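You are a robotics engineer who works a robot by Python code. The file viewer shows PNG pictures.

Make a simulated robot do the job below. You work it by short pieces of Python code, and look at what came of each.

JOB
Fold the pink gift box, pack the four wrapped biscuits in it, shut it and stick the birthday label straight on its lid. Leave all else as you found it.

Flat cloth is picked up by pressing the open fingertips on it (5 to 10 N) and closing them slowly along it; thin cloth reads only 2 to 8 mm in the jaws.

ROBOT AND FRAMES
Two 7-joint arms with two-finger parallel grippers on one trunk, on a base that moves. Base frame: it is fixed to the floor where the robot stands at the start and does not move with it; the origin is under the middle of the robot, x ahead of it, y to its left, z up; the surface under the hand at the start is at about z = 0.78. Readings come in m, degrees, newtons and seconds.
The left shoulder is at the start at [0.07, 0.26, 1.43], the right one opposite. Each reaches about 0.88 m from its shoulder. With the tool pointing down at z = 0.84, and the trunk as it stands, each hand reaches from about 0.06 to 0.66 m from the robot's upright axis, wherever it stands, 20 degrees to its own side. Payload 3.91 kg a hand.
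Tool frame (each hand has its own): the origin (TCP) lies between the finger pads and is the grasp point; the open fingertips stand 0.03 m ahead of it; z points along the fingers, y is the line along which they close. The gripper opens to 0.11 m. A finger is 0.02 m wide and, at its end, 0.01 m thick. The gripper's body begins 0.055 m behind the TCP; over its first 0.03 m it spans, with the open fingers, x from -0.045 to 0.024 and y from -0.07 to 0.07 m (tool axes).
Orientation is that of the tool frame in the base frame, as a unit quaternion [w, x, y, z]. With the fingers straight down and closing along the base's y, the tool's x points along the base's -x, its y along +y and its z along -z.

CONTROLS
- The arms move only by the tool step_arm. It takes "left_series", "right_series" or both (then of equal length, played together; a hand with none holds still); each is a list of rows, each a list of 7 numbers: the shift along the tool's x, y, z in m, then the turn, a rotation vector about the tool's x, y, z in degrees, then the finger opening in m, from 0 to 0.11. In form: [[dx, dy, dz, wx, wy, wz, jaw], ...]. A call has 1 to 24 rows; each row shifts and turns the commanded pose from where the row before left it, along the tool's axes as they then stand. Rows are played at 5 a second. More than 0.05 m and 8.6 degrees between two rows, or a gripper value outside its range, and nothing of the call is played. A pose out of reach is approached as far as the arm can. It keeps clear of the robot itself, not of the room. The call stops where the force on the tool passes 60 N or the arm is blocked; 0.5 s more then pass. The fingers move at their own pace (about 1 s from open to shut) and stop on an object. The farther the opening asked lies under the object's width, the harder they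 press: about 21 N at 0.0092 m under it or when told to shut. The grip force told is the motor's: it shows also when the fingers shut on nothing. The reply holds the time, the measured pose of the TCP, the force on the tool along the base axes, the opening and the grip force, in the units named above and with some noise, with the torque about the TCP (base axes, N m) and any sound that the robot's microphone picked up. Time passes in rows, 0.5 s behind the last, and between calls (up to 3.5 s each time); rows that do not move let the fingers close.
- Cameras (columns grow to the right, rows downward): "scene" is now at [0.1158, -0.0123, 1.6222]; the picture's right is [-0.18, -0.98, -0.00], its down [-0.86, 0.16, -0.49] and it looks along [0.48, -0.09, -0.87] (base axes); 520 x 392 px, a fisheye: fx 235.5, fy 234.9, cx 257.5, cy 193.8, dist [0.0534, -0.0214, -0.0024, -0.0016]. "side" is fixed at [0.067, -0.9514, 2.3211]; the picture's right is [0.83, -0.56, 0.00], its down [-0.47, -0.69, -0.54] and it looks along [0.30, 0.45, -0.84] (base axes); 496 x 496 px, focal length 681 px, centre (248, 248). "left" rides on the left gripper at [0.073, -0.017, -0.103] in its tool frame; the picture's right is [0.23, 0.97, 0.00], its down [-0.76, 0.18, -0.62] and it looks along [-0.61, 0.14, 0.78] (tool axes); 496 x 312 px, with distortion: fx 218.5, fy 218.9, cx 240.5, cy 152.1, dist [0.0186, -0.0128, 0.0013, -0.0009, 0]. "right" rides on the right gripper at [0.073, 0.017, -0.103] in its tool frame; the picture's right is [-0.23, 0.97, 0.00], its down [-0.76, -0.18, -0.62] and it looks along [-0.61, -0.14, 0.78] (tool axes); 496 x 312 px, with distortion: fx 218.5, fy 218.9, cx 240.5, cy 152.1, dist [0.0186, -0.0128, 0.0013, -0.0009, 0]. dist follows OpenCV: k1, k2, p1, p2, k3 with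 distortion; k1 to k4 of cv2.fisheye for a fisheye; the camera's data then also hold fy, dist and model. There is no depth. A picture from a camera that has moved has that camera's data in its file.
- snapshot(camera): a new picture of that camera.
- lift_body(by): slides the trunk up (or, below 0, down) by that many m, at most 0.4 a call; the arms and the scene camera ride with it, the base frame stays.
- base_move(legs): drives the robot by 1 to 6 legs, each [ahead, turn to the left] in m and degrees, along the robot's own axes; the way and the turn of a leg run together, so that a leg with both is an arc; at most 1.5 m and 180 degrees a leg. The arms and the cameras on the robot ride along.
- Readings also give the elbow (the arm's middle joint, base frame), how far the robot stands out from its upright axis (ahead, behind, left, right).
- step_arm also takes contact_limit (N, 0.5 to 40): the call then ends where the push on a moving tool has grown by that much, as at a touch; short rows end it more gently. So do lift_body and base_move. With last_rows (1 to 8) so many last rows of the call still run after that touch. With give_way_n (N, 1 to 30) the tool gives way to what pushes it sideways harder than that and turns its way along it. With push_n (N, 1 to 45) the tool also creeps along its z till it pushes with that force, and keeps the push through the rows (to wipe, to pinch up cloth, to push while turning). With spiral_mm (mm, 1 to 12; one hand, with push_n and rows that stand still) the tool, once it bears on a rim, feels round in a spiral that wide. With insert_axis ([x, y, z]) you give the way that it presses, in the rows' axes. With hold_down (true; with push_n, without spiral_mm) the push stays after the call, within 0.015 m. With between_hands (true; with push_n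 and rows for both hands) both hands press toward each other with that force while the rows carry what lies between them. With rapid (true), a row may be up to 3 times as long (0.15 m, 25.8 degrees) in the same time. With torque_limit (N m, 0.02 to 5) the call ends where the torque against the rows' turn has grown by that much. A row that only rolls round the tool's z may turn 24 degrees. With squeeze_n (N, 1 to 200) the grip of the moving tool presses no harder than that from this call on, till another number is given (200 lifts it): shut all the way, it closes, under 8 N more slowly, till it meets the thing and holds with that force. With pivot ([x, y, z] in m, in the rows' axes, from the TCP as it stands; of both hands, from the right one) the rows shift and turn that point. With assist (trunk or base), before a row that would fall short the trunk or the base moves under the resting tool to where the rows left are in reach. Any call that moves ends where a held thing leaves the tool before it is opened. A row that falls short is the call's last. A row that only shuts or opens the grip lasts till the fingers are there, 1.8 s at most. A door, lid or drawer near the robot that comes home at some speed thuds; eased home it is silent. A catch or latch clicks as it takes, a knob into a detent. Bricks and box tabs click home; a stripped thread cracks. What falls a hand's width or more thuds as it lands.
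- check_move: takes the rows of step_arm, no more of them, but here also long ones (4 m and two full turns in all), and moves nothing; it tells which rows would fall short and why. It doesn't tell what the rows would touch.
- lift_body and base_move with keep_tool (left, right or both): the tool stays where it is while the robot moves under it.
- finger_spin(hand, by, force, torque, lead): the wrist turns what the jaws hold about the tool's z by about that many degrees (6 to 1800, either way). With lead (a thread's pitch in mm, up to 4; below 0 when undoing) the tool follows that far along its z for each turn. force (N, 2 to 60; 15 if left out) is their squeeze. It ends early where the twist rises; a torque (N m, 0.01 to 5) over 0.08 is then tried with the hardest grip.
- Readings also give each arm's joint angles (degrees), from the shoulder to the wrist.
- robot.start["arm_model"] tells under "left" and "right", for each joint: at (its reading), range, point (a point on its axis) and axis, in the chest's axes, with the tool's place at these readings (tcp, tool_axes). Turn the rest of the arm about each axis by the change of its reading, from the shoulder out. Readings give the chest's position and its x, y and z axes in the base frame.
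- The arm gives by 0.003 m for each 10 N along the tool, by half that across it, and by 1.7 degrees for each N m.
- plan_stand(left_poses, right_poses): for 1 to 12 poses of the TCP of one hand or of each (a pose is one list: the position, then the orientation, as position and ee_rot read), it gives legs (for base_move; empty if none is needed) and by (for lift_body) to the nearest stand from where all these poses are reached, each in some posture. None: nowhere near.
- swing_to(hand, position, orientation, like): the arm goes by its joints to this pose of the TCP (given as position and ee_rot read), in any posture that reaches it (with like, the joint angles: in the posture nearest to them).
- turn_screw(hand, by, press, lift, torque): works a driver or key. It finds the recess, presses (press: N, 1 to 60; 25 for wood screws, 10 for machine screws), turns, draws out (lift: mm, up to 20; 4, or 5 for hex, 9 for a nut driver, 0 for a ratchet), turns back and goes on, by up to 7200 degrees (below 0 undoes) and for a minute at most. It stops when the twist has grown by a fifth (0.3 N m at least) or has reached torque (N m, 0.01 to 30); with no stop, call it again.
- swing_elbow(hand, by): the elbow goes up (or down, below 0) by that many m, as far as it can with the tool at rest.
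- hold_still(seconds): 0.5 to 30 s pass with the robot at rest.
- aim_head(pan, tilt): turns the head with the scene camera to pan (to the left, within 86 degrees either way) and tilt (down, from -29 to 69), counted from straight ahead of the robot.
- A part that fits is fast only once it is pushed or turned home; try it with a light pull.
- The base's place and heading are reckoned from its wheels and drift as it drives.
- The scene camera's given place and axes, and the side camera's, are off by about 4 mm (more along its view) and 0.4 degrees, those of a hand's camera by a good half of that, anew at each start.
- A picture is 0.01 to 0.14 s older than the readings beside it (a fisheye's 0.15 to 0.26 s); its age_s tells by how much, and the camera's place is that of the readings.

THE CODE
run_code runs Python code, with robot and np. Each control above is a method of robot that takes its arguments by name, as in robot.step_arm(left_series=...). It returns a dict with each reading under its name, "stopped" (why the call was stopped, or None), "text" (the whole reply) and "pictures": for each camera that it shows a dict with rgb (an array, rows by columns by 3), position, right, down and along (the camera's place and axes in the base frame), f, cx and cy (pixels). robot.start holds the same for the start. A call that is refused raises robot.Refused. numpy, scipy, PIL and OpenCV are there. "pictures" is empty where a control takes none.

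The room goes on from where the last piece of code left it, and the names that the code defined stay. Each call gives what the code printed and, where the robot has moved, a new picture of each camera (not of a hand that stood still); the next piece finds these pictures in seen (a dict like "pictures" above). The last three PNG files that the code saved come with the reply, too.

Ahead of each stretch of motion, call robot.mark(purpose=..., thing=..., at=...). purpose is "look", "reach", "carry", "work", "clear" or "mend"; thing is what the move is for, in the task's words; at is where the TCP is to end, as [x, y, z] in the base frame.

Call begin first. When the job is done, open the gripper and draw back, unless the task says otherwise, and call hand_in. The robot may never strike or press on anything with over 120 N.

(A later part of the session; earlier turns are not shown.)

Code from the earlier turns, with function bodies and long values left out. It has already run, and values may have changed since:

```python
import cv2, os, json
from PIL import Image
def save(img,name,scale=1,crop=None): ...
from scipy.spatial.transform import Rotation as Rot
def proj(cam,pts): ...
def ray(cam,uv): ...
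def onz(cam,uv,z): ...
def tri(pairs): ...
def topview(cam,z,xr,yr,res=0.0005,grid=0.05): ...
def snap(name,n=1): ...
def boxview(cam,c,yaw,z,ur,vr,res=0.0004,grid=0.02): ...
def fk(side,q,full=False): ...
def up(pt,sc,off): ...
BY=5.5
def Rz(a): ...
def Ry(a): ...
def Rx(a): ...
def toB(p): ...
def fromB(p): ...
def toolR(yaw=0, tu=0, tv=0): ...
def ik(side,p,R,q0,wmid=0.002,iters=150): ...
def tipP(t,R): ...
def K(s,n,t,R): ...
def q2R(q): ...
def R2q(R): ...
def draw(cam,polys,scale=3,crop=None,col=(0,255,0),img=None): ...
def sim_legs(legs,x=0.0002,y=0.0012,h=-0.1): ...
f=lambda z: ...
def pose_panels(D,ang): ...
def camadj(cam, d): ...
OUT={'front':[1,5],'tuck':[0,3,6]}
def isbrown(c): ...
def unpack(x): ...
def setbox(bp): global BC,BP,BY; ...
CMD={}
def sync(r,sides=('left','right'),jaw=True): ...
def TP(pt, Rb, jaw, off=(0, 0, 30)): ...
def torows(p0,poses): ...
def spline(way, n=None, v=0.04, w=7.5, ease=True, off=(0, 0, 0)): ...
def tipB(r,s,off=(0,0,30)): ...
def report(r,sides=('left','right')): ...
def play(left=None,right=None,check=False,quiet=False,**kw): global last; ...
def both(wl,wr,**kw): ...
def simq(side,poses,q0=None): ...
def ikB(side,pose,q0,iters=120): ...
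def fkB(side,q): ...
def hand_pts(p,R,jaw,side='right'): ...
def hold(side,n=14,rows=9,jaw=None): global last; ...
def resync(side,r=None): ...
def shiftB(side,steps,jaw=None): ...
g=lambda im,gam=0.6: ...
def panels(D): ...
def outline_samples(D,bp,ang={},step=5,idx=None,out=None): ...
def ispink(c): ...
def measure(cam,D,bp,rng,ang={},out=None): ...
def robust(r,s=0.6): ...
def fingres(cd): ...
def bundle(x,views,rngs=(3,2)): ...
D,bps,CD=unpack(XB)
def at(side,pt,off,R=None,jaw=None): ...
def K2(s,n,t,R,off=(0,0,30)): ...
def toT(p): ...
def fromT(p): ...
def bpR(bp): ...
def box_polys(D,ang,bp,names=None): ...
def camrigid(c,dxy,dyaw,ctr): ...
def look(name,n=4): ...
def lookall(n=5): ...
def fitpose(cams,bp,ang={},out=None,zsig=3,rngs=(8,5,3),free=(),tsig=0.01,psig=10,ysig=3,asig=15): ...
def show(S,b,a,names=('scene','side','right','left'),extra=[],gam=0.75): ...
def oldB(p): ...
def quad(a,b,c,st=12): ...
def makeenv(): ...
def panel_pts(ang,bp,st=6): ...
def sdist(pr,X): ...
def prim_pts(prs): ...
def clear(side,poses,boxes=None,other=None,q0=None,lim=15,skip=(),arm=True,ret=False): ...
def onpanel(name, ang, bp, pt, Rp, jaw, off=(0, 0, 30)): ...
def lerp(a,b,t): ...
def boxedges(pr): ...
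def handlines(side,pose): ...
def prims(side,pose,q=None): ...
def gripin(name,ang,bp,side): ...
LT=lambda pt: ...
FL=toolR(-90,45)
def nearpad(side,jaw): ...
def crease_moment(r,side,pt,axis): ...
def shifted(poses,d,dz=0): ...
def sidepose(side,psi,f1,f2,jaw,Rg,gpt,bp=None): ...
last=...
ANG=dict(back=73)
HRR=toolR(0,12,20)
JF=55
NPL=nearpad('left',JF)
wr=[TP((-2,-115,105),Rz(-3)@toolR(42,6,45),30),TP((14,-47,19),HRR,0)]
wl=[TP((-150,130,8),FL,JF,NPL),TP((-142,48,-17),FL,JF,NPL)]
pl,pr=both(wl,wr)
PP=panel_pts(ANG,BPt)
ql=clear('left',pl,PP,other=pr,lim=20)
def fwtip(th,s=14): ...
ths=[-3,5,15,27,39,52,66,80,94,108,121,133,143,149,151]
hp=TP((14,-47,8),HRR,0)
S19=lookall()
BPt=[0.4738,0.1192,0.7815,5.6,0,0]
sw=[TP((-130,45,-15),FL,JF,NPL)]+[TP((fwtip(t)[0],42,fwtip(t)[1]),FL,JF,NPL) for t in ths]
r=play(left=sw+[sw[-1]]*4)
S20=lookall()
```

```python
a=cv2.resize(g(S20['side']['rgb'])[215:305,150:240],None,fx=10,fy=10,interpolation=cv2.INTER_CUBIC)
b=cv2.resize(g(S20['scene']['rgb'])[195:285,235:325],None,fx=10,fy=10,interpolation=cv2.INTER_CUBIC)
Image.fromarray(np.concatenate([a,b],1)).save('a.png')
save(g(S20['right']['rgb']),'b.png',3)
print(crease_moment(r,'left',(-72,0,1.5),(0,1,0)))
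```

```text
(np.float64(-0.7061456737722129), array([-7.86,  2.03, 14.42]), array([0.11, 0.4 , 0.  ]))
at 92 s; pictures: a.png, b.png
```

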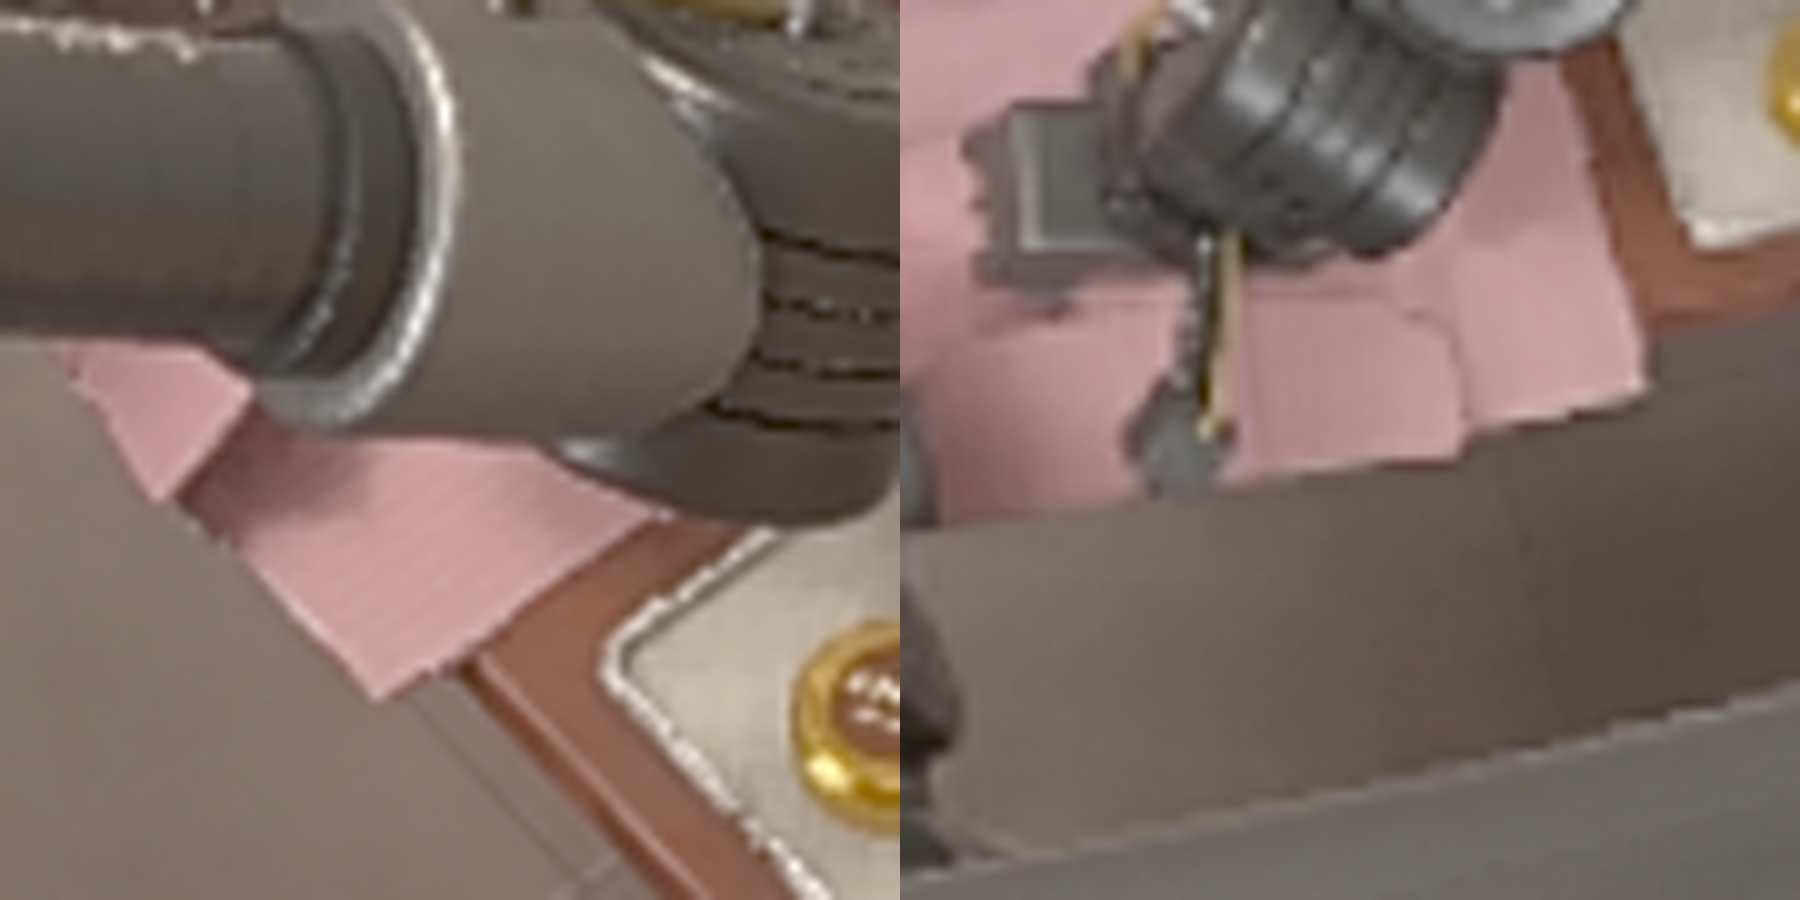

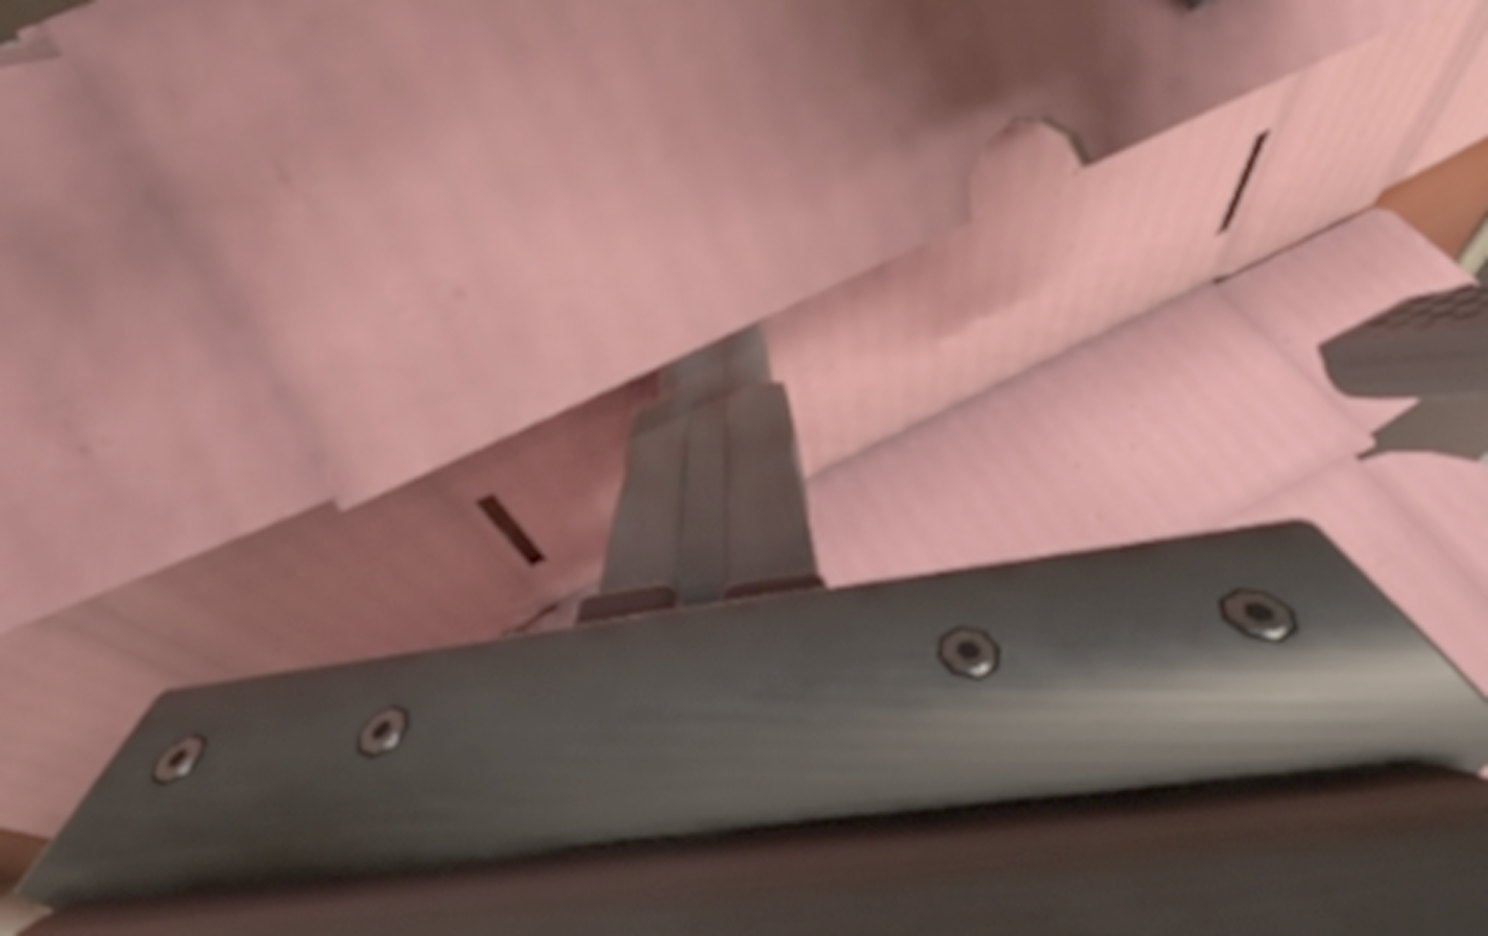

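```python
def panel_frame(name,ang,bp):
    P,T=pose_panels(D,ang);Rb=bpR(bp); return Rb@T[name][0], Rb@T[name][1]/1000+np.array(bp[:3]), np.array(P[name][3],np.float32)
def finger_cloud(jaw):
    h=jaw/2; o=[]
    for sg in (1,-1):
        for (x,y0,y1,z0,z1) in ((10,h,h+9.5,8,30),(11,h,h+16,-55,8)):
            for xx in(-x,x):
                for yy in (y0,y1): o+= [(xx,sg*yy,zz) for zz in np.linspace(z0,z1,int((z1-z0)/2)+1)]
            for yy in (y0,y1): o+=[(xx,sg*yy,z1) for xx in np.linspace(-x,x,6)]
    return np.array(o)/1000
def push_pose(name,ang,bp,pt,Rb,jaw,gap=0,sidez=-1):
    # fingertip centre over panel point pt (flat mm), on the panel's outer face (sidez=-1), just touching
    Rp,o,poly=panel_frame(name,ang,bp); R=Rz(BY)@Rb
    C=(finger_cloud(jaw)-[0,0,0.03])@R.T@Rp*1000+[pt[0],pt[1],0]
    ins=np.array([cv2.pointPolygonTest(poly,(float(a),float(b)),True)>=-0.5 for a,b in C[:,:2]])
    z=sidez*(1.5+gap+(-sidez*C[ins,2]).max())
    tip=Rp@np.array([pt[0],pt[1],z])/1000+o
    return (tip-0.03*R[:,2],R,jaw/1000)
def slerpR(R0,R1,t): return R0@Rot.from_rotvec(t*Rot.from_matrix(R0.T@R1).as_rotvec()).as_matrix()
resync('left'); p_now=tipB(last,'left',NPL); print(p_now)
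ANG=dict(back=73,front=80)
back=[TP((fwtip(t)[0],42,fwtip(t)[1]),FL,JF,NPL) for t in (138,120,100,82,66)]
RE0=toolR(-50,22,-22); RE1=toolR(-15,0,-35)
gam=[0,14,30,47,64,81,98,114,128,138,141]
fr_=lambda g_: float(np.interp(g_,[0,20,60,90,141],[80,88,84,80,72]))
ears=[push_pose('earfL',dict(ANG,front=fr_(g_),earfL=g_),BPt,(-72-25,110+52),slerpR(RE0,RE1,min(1,g_/90)),0) for g_ in gam]
st0=push_pose('earfL',ANG,BPt,(-72-26,110+52),RE0,0,gap=12)
tr=spline([back[-1],TP((-112,95,52),toolR(-75,38,-8),25),st0],v=0.035,ease=False)
path=back+tr+ears
sts=[dict(ANG,front=max(80,t)) for t in (138,120,100,82,66)]+[ANG]*len(tr)+[dict(ANG,front=fr_(g_),earfL=g_) for g_ in gam]
ql=clear('left',path,lambda i:panel_pts(sts[i],BPt),lim=12)
rows=np.array(torows(CMD['left'],path)); print(np.round(np.linalg.norm(rows[:,:3],axis=1)*1000),np.round(np.linalg.norm(rows[:,3:6],axis=1),1))
for p_ in ears[::2]: print(np.round(toB(p_[0]+0.03*p_[1][:,2])*1000))
c=play(left=path,check=True)
```

```text
[-31.83853221  40.15989563  30.62768667]
left 24 rows; near: f-/front 0@0, F+/earfL 1@13, f-/earfL 2@20, f+/earfL 2@13, F-/earfL 5@17, f+/front 9@6
   q end [ 33  35 -65 104 -56 -21 114] min margin 15 max err 0.0000
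[ 7. 15. 17. 15. 14. 27. 24. 18. 17. 16. 16. 16. 16. 12. 18. 20. 16. 15.
 16. 18. 14. 12.  9.  3.] [0.  0.  0.  0.  0.  7.6 7.5 7.4 7.4 7.4 7.5 7.6 7.7 0.  7.  8.  8.5 8.5
 8.5 4.5 0.  0.  0.  0. ]
[-91. 162.  24.]
[-58. 161.  27.]
[-34. 145.  31.]
[-25. 113.  36.]
[-32.  88.  39.]
[-39.  78.  39.]
24 rows: every row is in reach
at 92 s; pictures: scene, side
```

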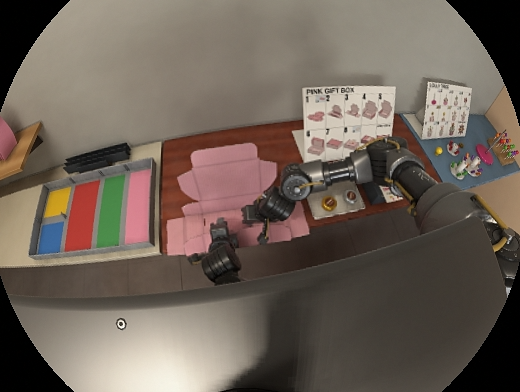

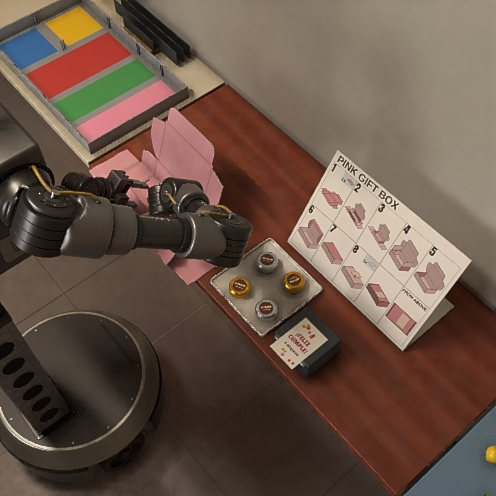

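```python
robot.mark(purpose='reach',thing='front left ear of the pink gift box',at=[float(x) for x in st0[0]])
r=play(left=back+spline([back[-1],TP((-112,95,52),toolR(-75,38,-8),25),st0],v=0.035,ease=(0,1)))
S21=lookall()
OUTF={k:v for k,v in OUT.items()}
b21,a21=fitpose([S21['scene'],S21['right'],S21['left']],BPt,ANG,free=['front','back','earfL','earfR'],zsig=0.5,rngs=(10,6,3),asig=6,psig=3,ysig=0.7)
show(S21,b21,a21,('right','left','scene','side'))
```

```text
t 95.6 stopped: None
  left tip [-99.7 163.3  18.1] err [ 3.4  1.3 -4.4] [-0.   0.1  0. ] F [-0.8  0.4  0.3] T [-0.   -0.02  0.  ] gap 0.0 15.5 q [ -8  39 -38 122 -31 -53  40]
  right tip [ 13.5 -47.5   5.9] err [0.4 0.9 1. ] [-0.  -0.   0.1] F [-0.9 -2.  21.4] T [0.08 0.13 0.04] gap 0.0001 17.2 q [  56   23 -104   99  -38  -37  149]
  > left joints allow a turn about the tool's z of: [220.0, -140.0]
fit [4.7470e-01 1.1940e-01 7.8090e-01 4.9202e+00 1.9000e-03 3.3000e-03] {'front': 86.6, 'back': 72.5, 'earfL': 0.0, 'earfR': 0.0} [136, 39, 36] rms 0.49 sd [0.2 0.2 0.2 0.1 0.  0.  1.6 0.1 6.  6. ]
at 96 s; pictures: scene, left, side, o_right.png, o_left.png, o_fix.png
```

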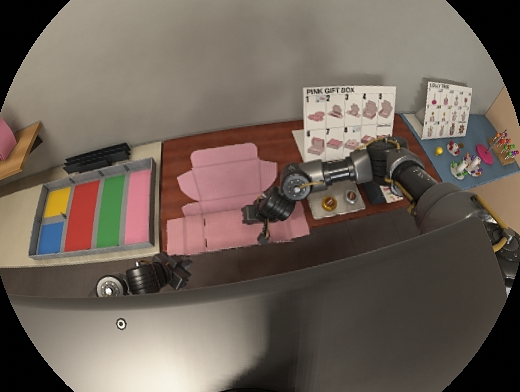

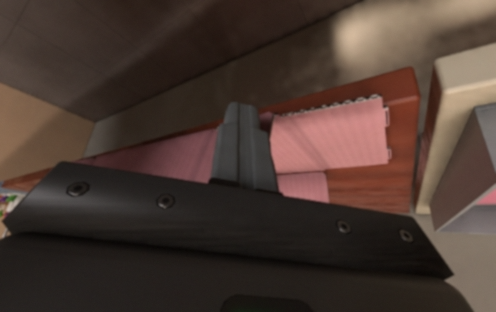

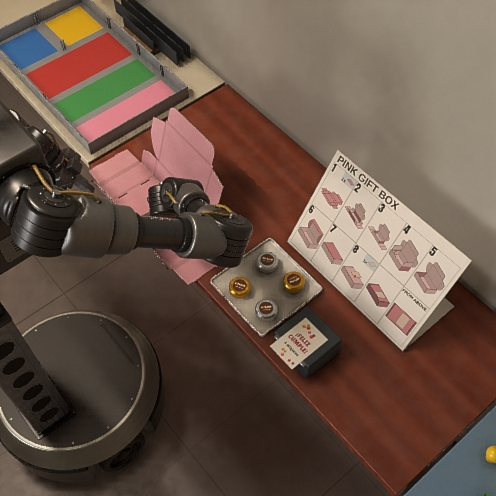

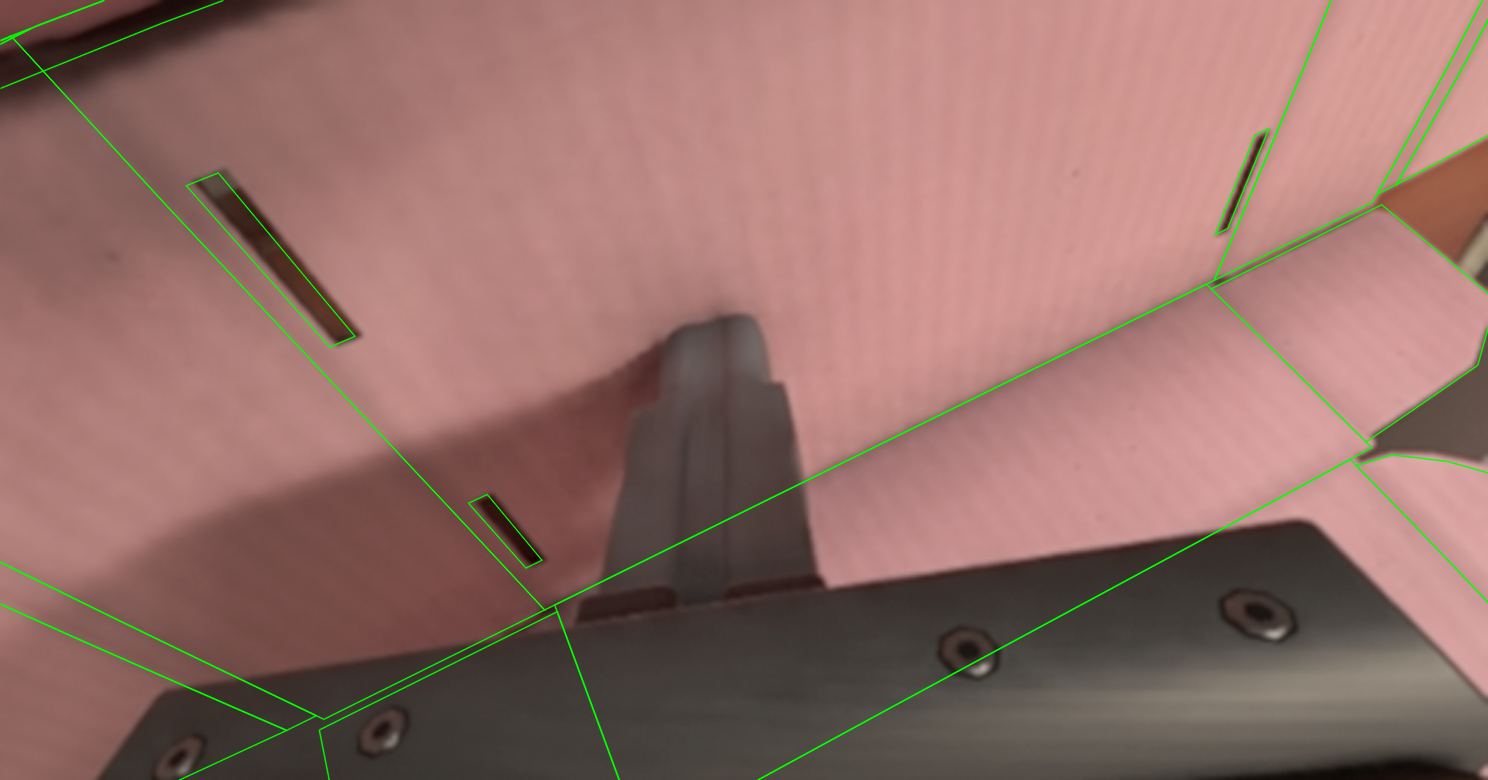

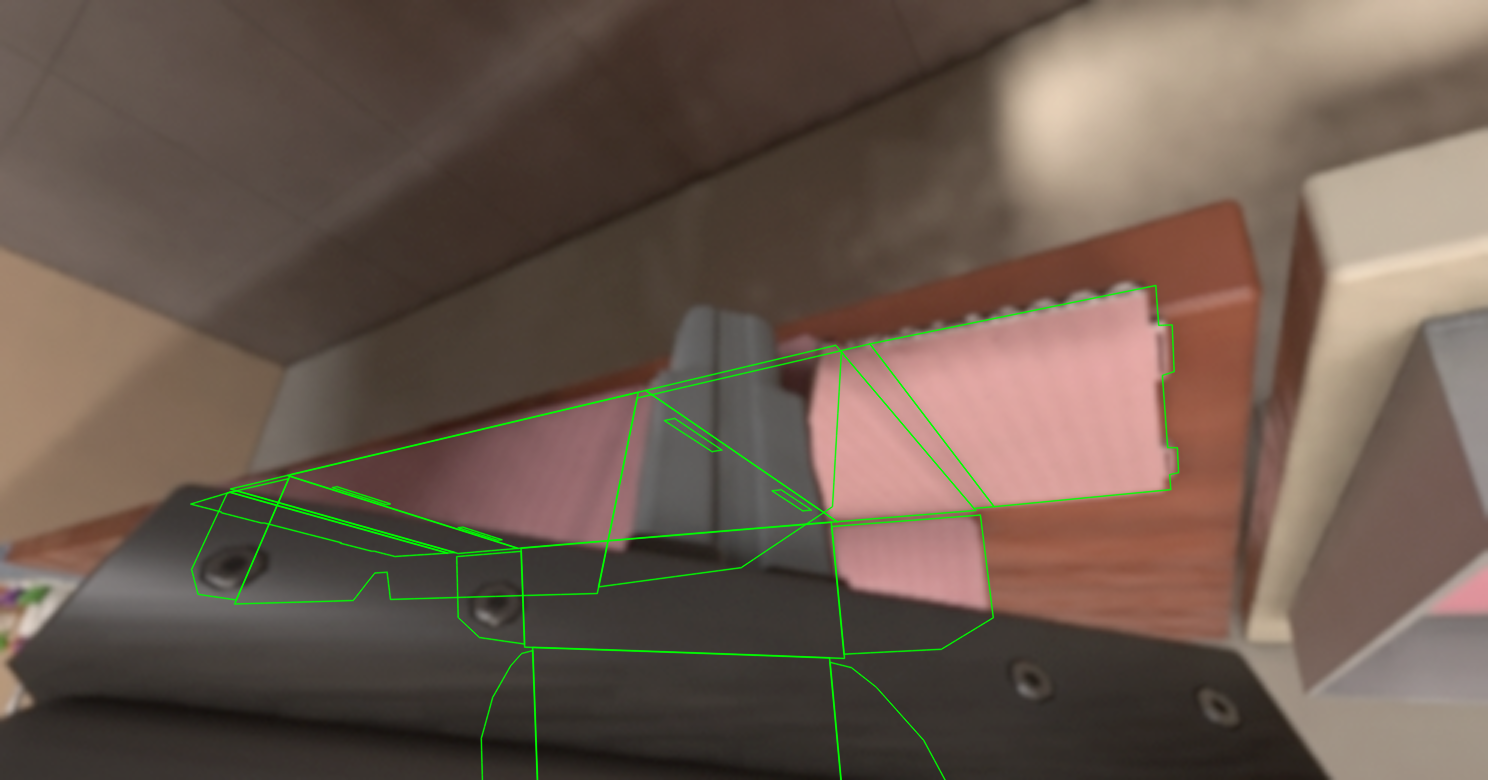

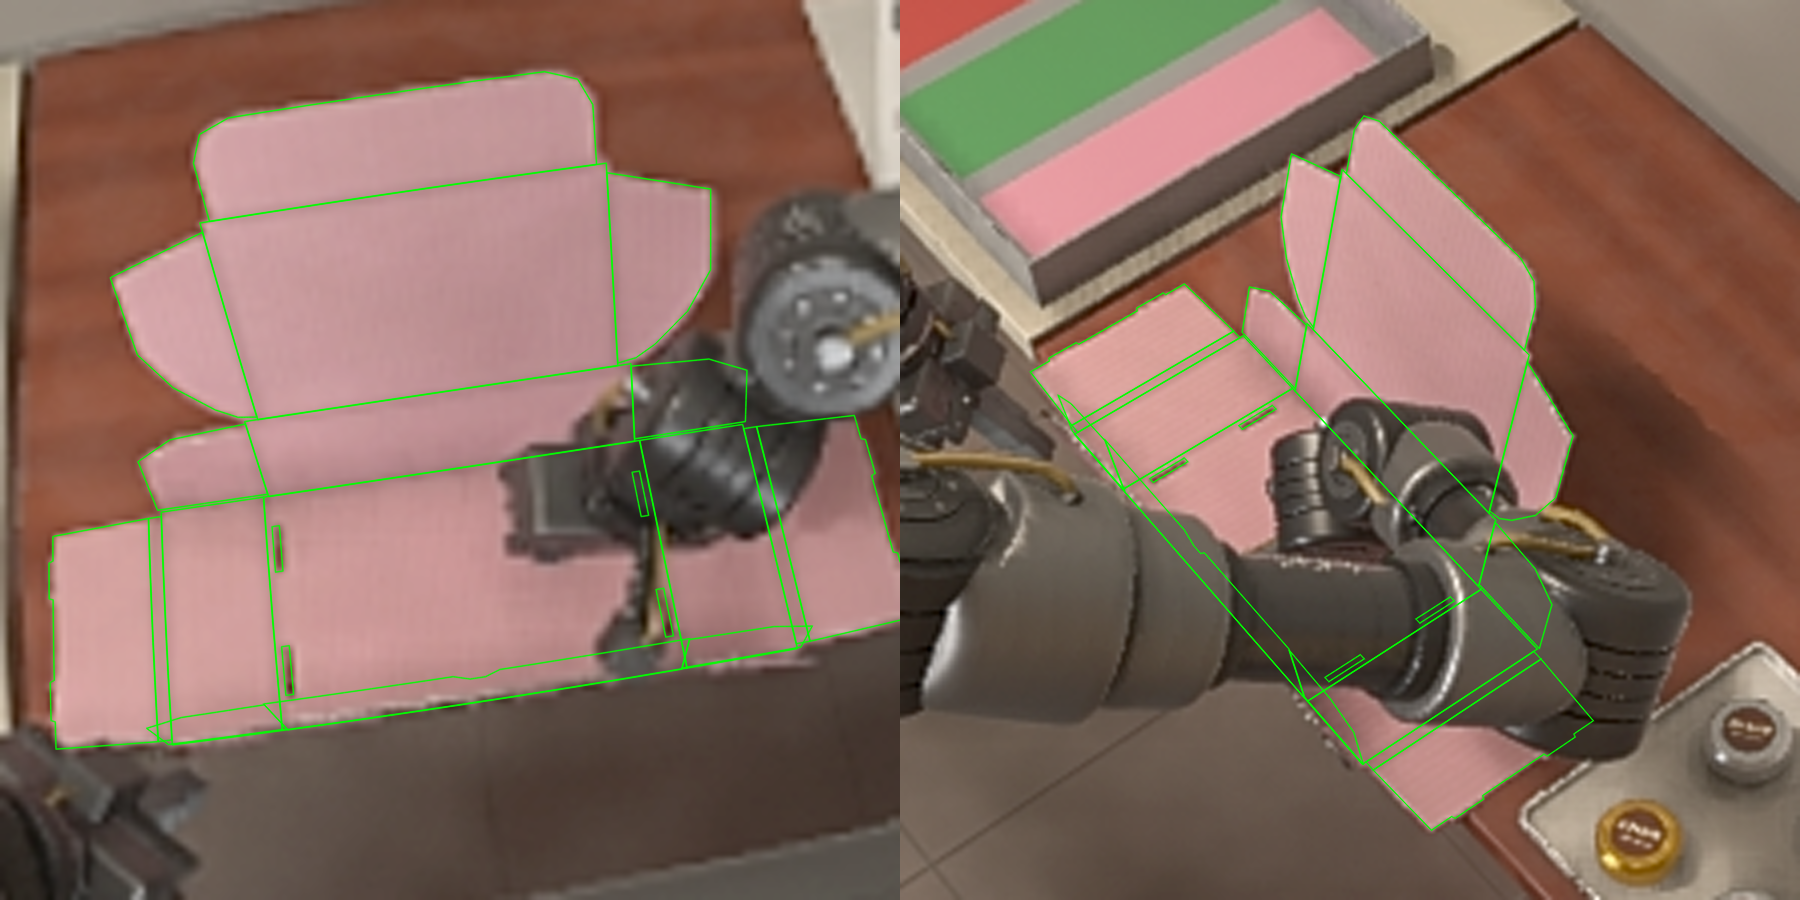

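```python
BPt=[0.4745,0.1194,0.7815,5.1,0,0]; setbox(BPt); resync('left')
def multi(cam,bp,angs,names,scale,crop,gam=0.7):
    c=dict(cam); c['rgb']=g(c['rgb'],gam); x0,y0,x1,y1=crop
    base=cv2.resize(np.ascontiguousarray(c['rgb'][y0:y1,x0:x1]),None,fx=scale,fy=scale,interpolation=cv2.INTER_CUBIC)
    cols=[(0,255,0),(0,200,255),(255,255,0),(255,255,255)]
    for a,col in zip(angs,cols):
        z=dict(c);z['rgb']=np.zeros_like(c['rgb']); m=draw(z,box_polys(D,a,bp,names).values(),scale,crop,(255,255,255)).astype(float)/255*0.8
        base=(base*(1-m)+m*np.array(col)).astype(np.uint8)
    return base
angs=[dict(back=73,front=f,earfL=-10,earfR=-10) for f in (72,80)]
Image.fromarray(multi(S21['scene'],BPt,angs,['front','earfL','earfR'],11,(160,215,310,275))).save('a.png')
Image.fromarray(multi(S21['right'],BPt,angs,['front','earfL','earfR'],6,(0,0,200,80))).save('b.png')
Image.fromarray(multi(S21['left'],BPt,angs,['front','earfL','earfR'],7,(150,90,330,200))).save('c.png')
```

```text
at 96 s; pictures: a.png, b.png, c.png
```

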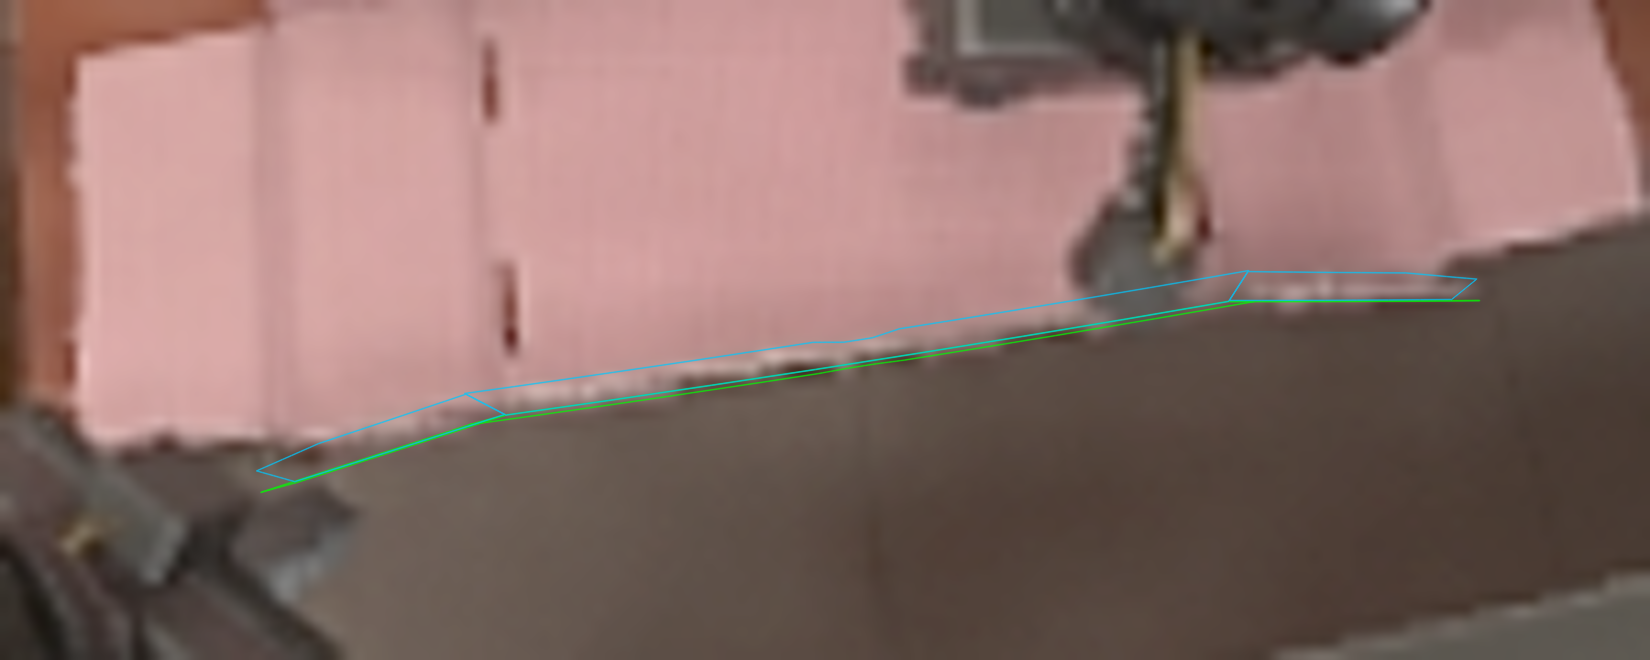

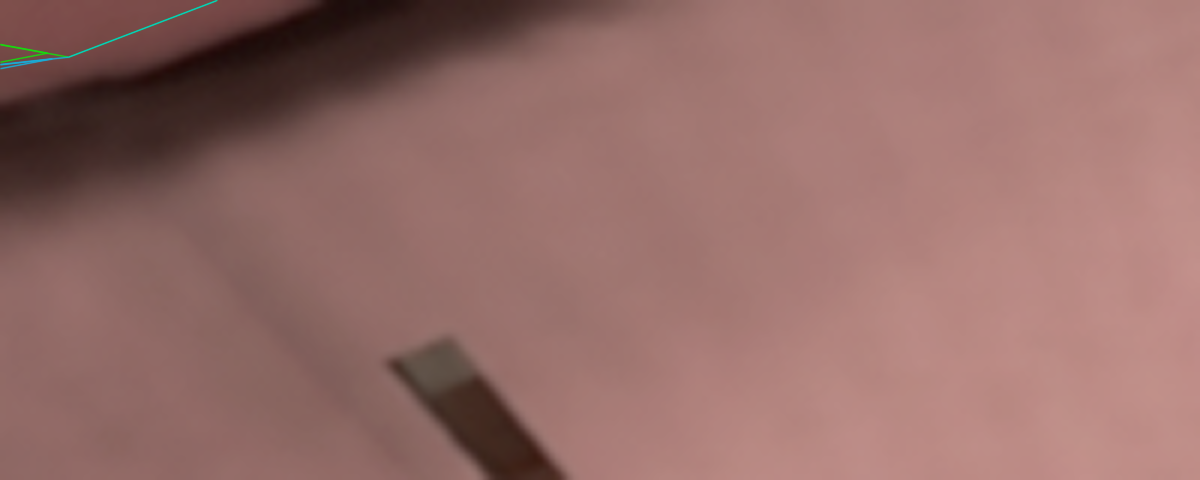

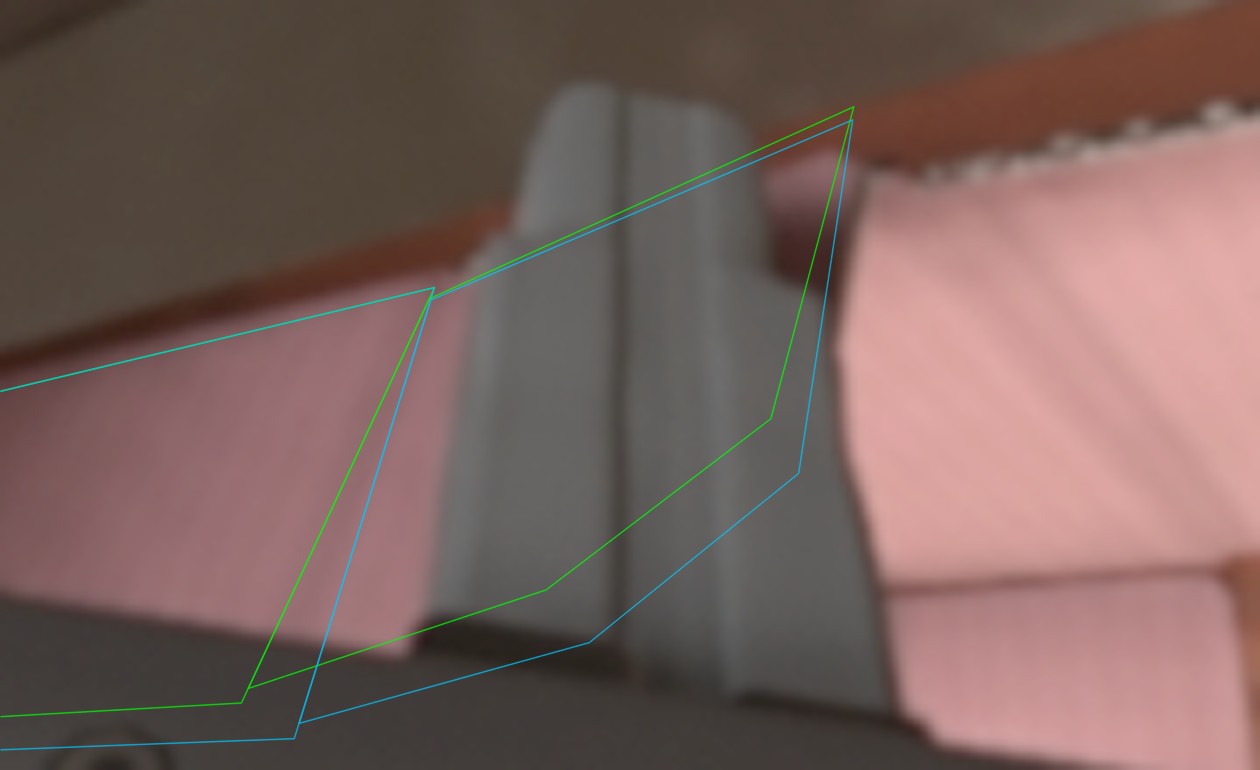

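```python
import inspect
S22=lookall()
show(S22,BPt,dict(back=72.5,front=76),names=('scene','side','left'))
```

```text
at 96 s; pictures: o_left.png, o_fix.png
```

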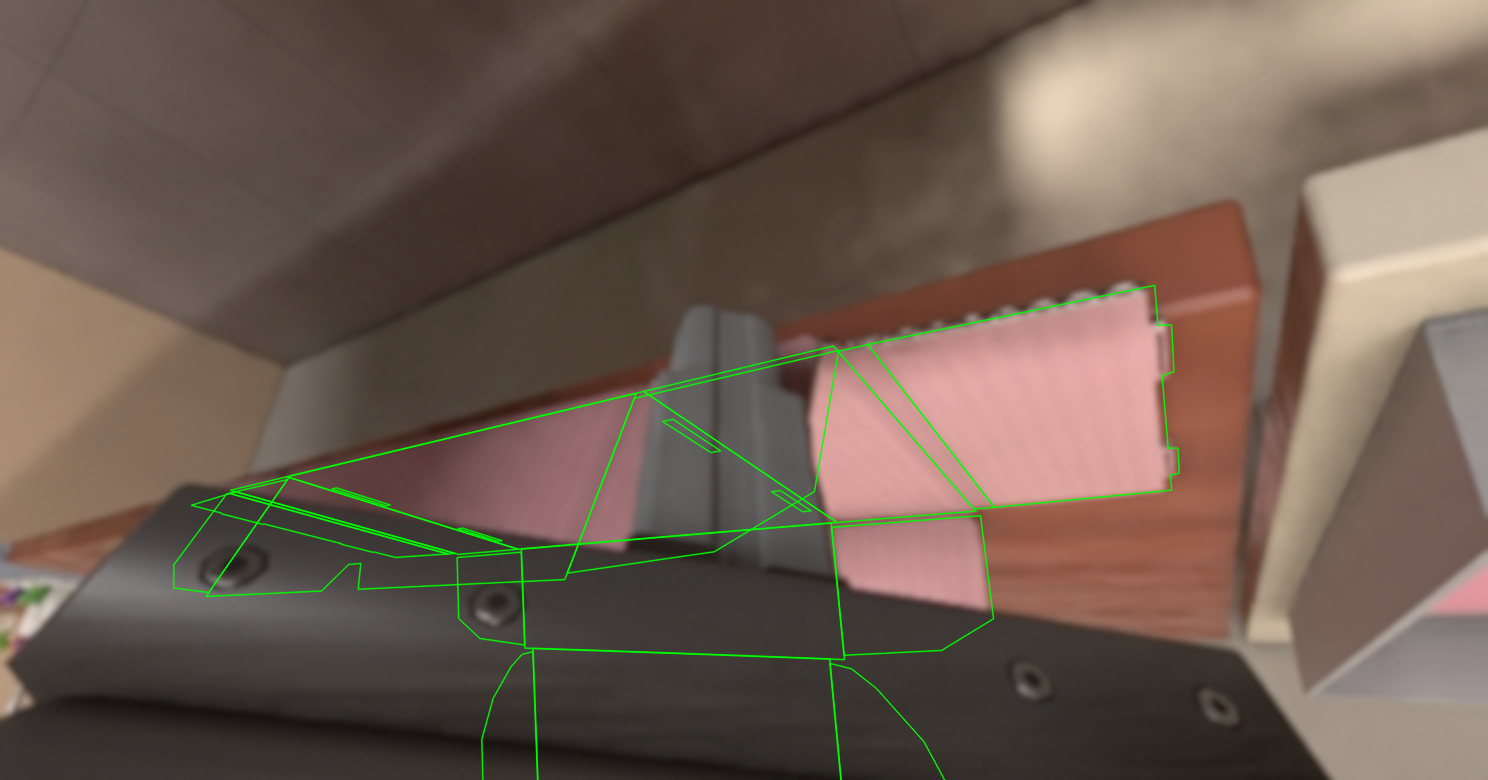

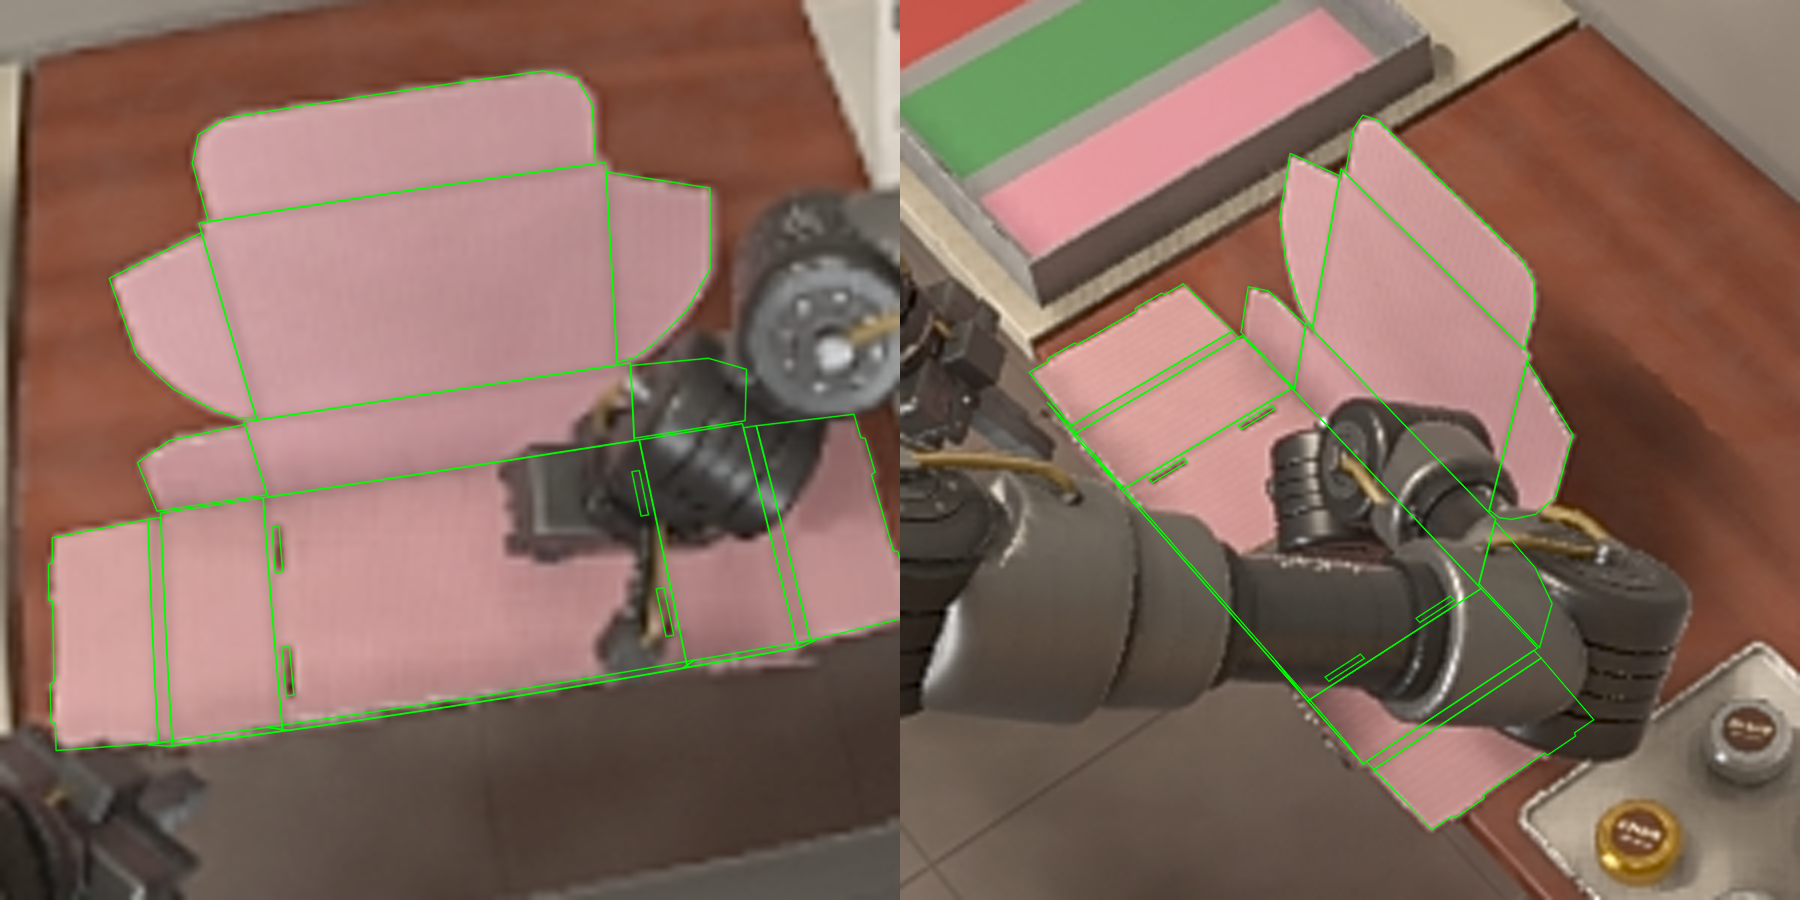

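```python
ANG=dict(back=72.5,front=76)
fr_=lambda g_: float(np.interp(g_,[0,20,60,90,141],[77,84,81,77,70]))
gam=[0,14,30,47,64,81,98,114,128,138,141]
ears=[push_pose('earfL',dict(ANG,front=fr_(g_),earfL=g_),BPt,(-97,162),slerpR(RE0,RE1,min(1,g_/90)),0) for g_ in gam]
tipof=lambda ps: toB(ps[0]+0.03*ps[1][:,2])*1000
print('now',tipof(CMD['left']).round(1))
for g_,e in zip(gam,ears): print(g_,tipof(e).round(1))
rows=np.array(torows(CMD['left'],ears)); print(np.linalg.norm(rows[:,:3],axis=1).round(3),np.linalg.norm(rows[:,3:6],axis=1).round(1))
qs=clear('left',ears,boxes=lambda i:panel_pts(dict(ANG,front=fr_(gam[i]),earfL=gam[i]),BPt),lim=15)
# back ear options
bk_=lambda g_: float(np.interp(g_,[0,20,60,90,141],[73,80,77,73,67]))
gb=[-8,0,14,30,47,64,81,98,114,128,138,141]
for (a0,a1) in [((0,0,-45),(0,0,-45)),((-15,0,-45),(20,5,-45)),((20,-5,-45),(30,10,-45)),((-40,-5,-45),(-15,10,-40)),((0,-10,-50),(10,15,-40))]:
    Ra,Rb_=toolR(*a0),toolR(*a1)
    eb=[push_pose('earbL',dict(ANG,back=bk_(g_),earbL=g_),BPt,(97,162),slerpR(Ra,Rb_,np.clip(g_/110,0,1)),0) for g_ in gb]
    print(a0,a1)
    clear('left',eb,boxes=lambda i:panel_pts(dict(ANG,back=bk_(gb[i]),earbL=gb[i],earfL=77),BPt),lim=18,q0=qs[-1][0])
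print([tipof(e).round(0) for e in eb])
```

```text
now [-101.8  162.3   18.1]
0 [-92.3 162.   22.5]
14 [-76.7 163.9  26.1]
30 [-59.4 161.   28.2]
47 [-46.5 154.9  30.4]
64 [-36.  145.3  33. ]
81 [-28.7 130.7  36.1]
98 [-26.8 112.5  38.7]
114 [-29.2  98.7  40.1]
128 [-33.8  87.5  40.5]
138 [-38.7  79.8  39.9]
141 [-40.4  77.6  39.6]
[0.011 0.018 0.02  0.016 0.015 0.016 0.018 0.014 0.012 0.009 0.003] [0.5 7.  8.  8.5 8.5 8.5 4.5 0.  0.  0.  0. ]
left 11 rows; near: F+/earfL 0@0, f-/earfL 1@7, f+/earfL 2@0, F-/earfL 5@4
   q end [ 33  35 -65 104 -57 -21 114] min margin 21 max err 0.0000
(0, 0, -45) (0, 0, -45)
left 12 rows; near: F-/earbL -1@1, f-/earbL 1@6, F+/earbL 1@0, f+/earbL 3@11, f+/table 10@0, body/grey 17@1, f-/table 17@0, f+/outL 18@2
   q end [ 39  32 -64  84 -53  -2 117] min margin 25 max err 0.0000
(-15, 0, -45) (20, 5, -45)
left 12 rows; near: F-/earbL -0@2, f-/earbL 1@3, f+/earbL 5@11, F+/earbL 7@0, f+/table 7@0, body/grey 13@1, f-/table 15@0, f+/outL 16@2, f+/stripL 17@2, F+/table 18@0
   q end [ 30  31 -52  88 -55 -10 133] min margin 27 max err 0.0000
(20, -5, -45) (30, 10, -45)
left 12 rows; near: F+/earbL -1@1, F-/earbL -1@1, f+/earbL 1@1, f-/earbL 1@2, body/grey 7@0, f+/table 10@0, f-/table 16@0
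   q end [ 23  29 -43  91 -55 -17 139] min margin 18 max err 0.0000
(-40, -5, -45) (-15, 10, -40)
left 12 rows; near: F-/earbL -1@2, f-/earbL 1@5, f+/earbL 2@11, f+/table 7@0, f-/table 12@0, F+/earbL 13@2, cam/grey 13@0, body/dustL 13@0, body/grey 15@1, f+/outL 17@2, F+/table 17@0, f+/stripL 18@2
   q end [ 34  34 -63  95 -46 -17 104] min margin 25 max err 0.0000
(0, -10, -50) (10, 15, -40)
left 12 rows; near: F-/earbL -1@0, f-/earbL 1@7, F+/earbL 3@0, f+/earbL 4@0, body/grey 7@1, f+/table 10@0, f-/table 17@0
   q end [ 25  32 -51  97 -46 -24 123] min margin 16 max err 0.0000
[array([102., 159.,  18.]), array([ 95., 162.,  21.]), array([ 78., 164.,  26.]), array([ 63., 162.,  29.]), array([ 49., 156.,  32.]), array([ 38., 145.,  35.]), array([ 31., 130.,  39.]), array([ 29., 112.,  42.]), array([33., 96., 42.]), array([38., 85., 42.]), array([43., 78., 41.]), array([45., 76., 40.])]
at 96 s; pictures: none, as the robot has not moved
```

```python
robot.mark(purpose='work',thing='pink gift box: fold the front-left ear in',at=[float(a) for a in ears[-1][0]])
play(left=ears,check=True)
r=play(left=ears)
S23=lookall()
show(S23,BPt,dict(ANG,front=70,earfL=141),names=('scene','side','left'))
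```

```text
11 rows: every row is in reach
t 98.3 stopped: None
  left tip [-39.2  77.7  39.5] err [ 1.3  0.  -0.1] [ 0.1 -0.  -0.2] F [0.2 1.1 0.6] T [-0.02  0.    0.  ] gap 0.0 16.2 q [ 24  30 -47 103 -70 -26 109]
  right tip [ 13.2 -47.4   5.9] err [0.4 1.  1. ] [-0.  -0.   0.1] F [-0.2 -1.8 21.7] T [0.03 0.11 0.01] gap 0.0001 16.4 q [  56   23 -104   99  -38  -37  149]
  > left joints allow a turn about the tool's z of: [290.0, -60.0]
at 98 s; pictures: scene, left, side, o_left.png, o_fix.png
```

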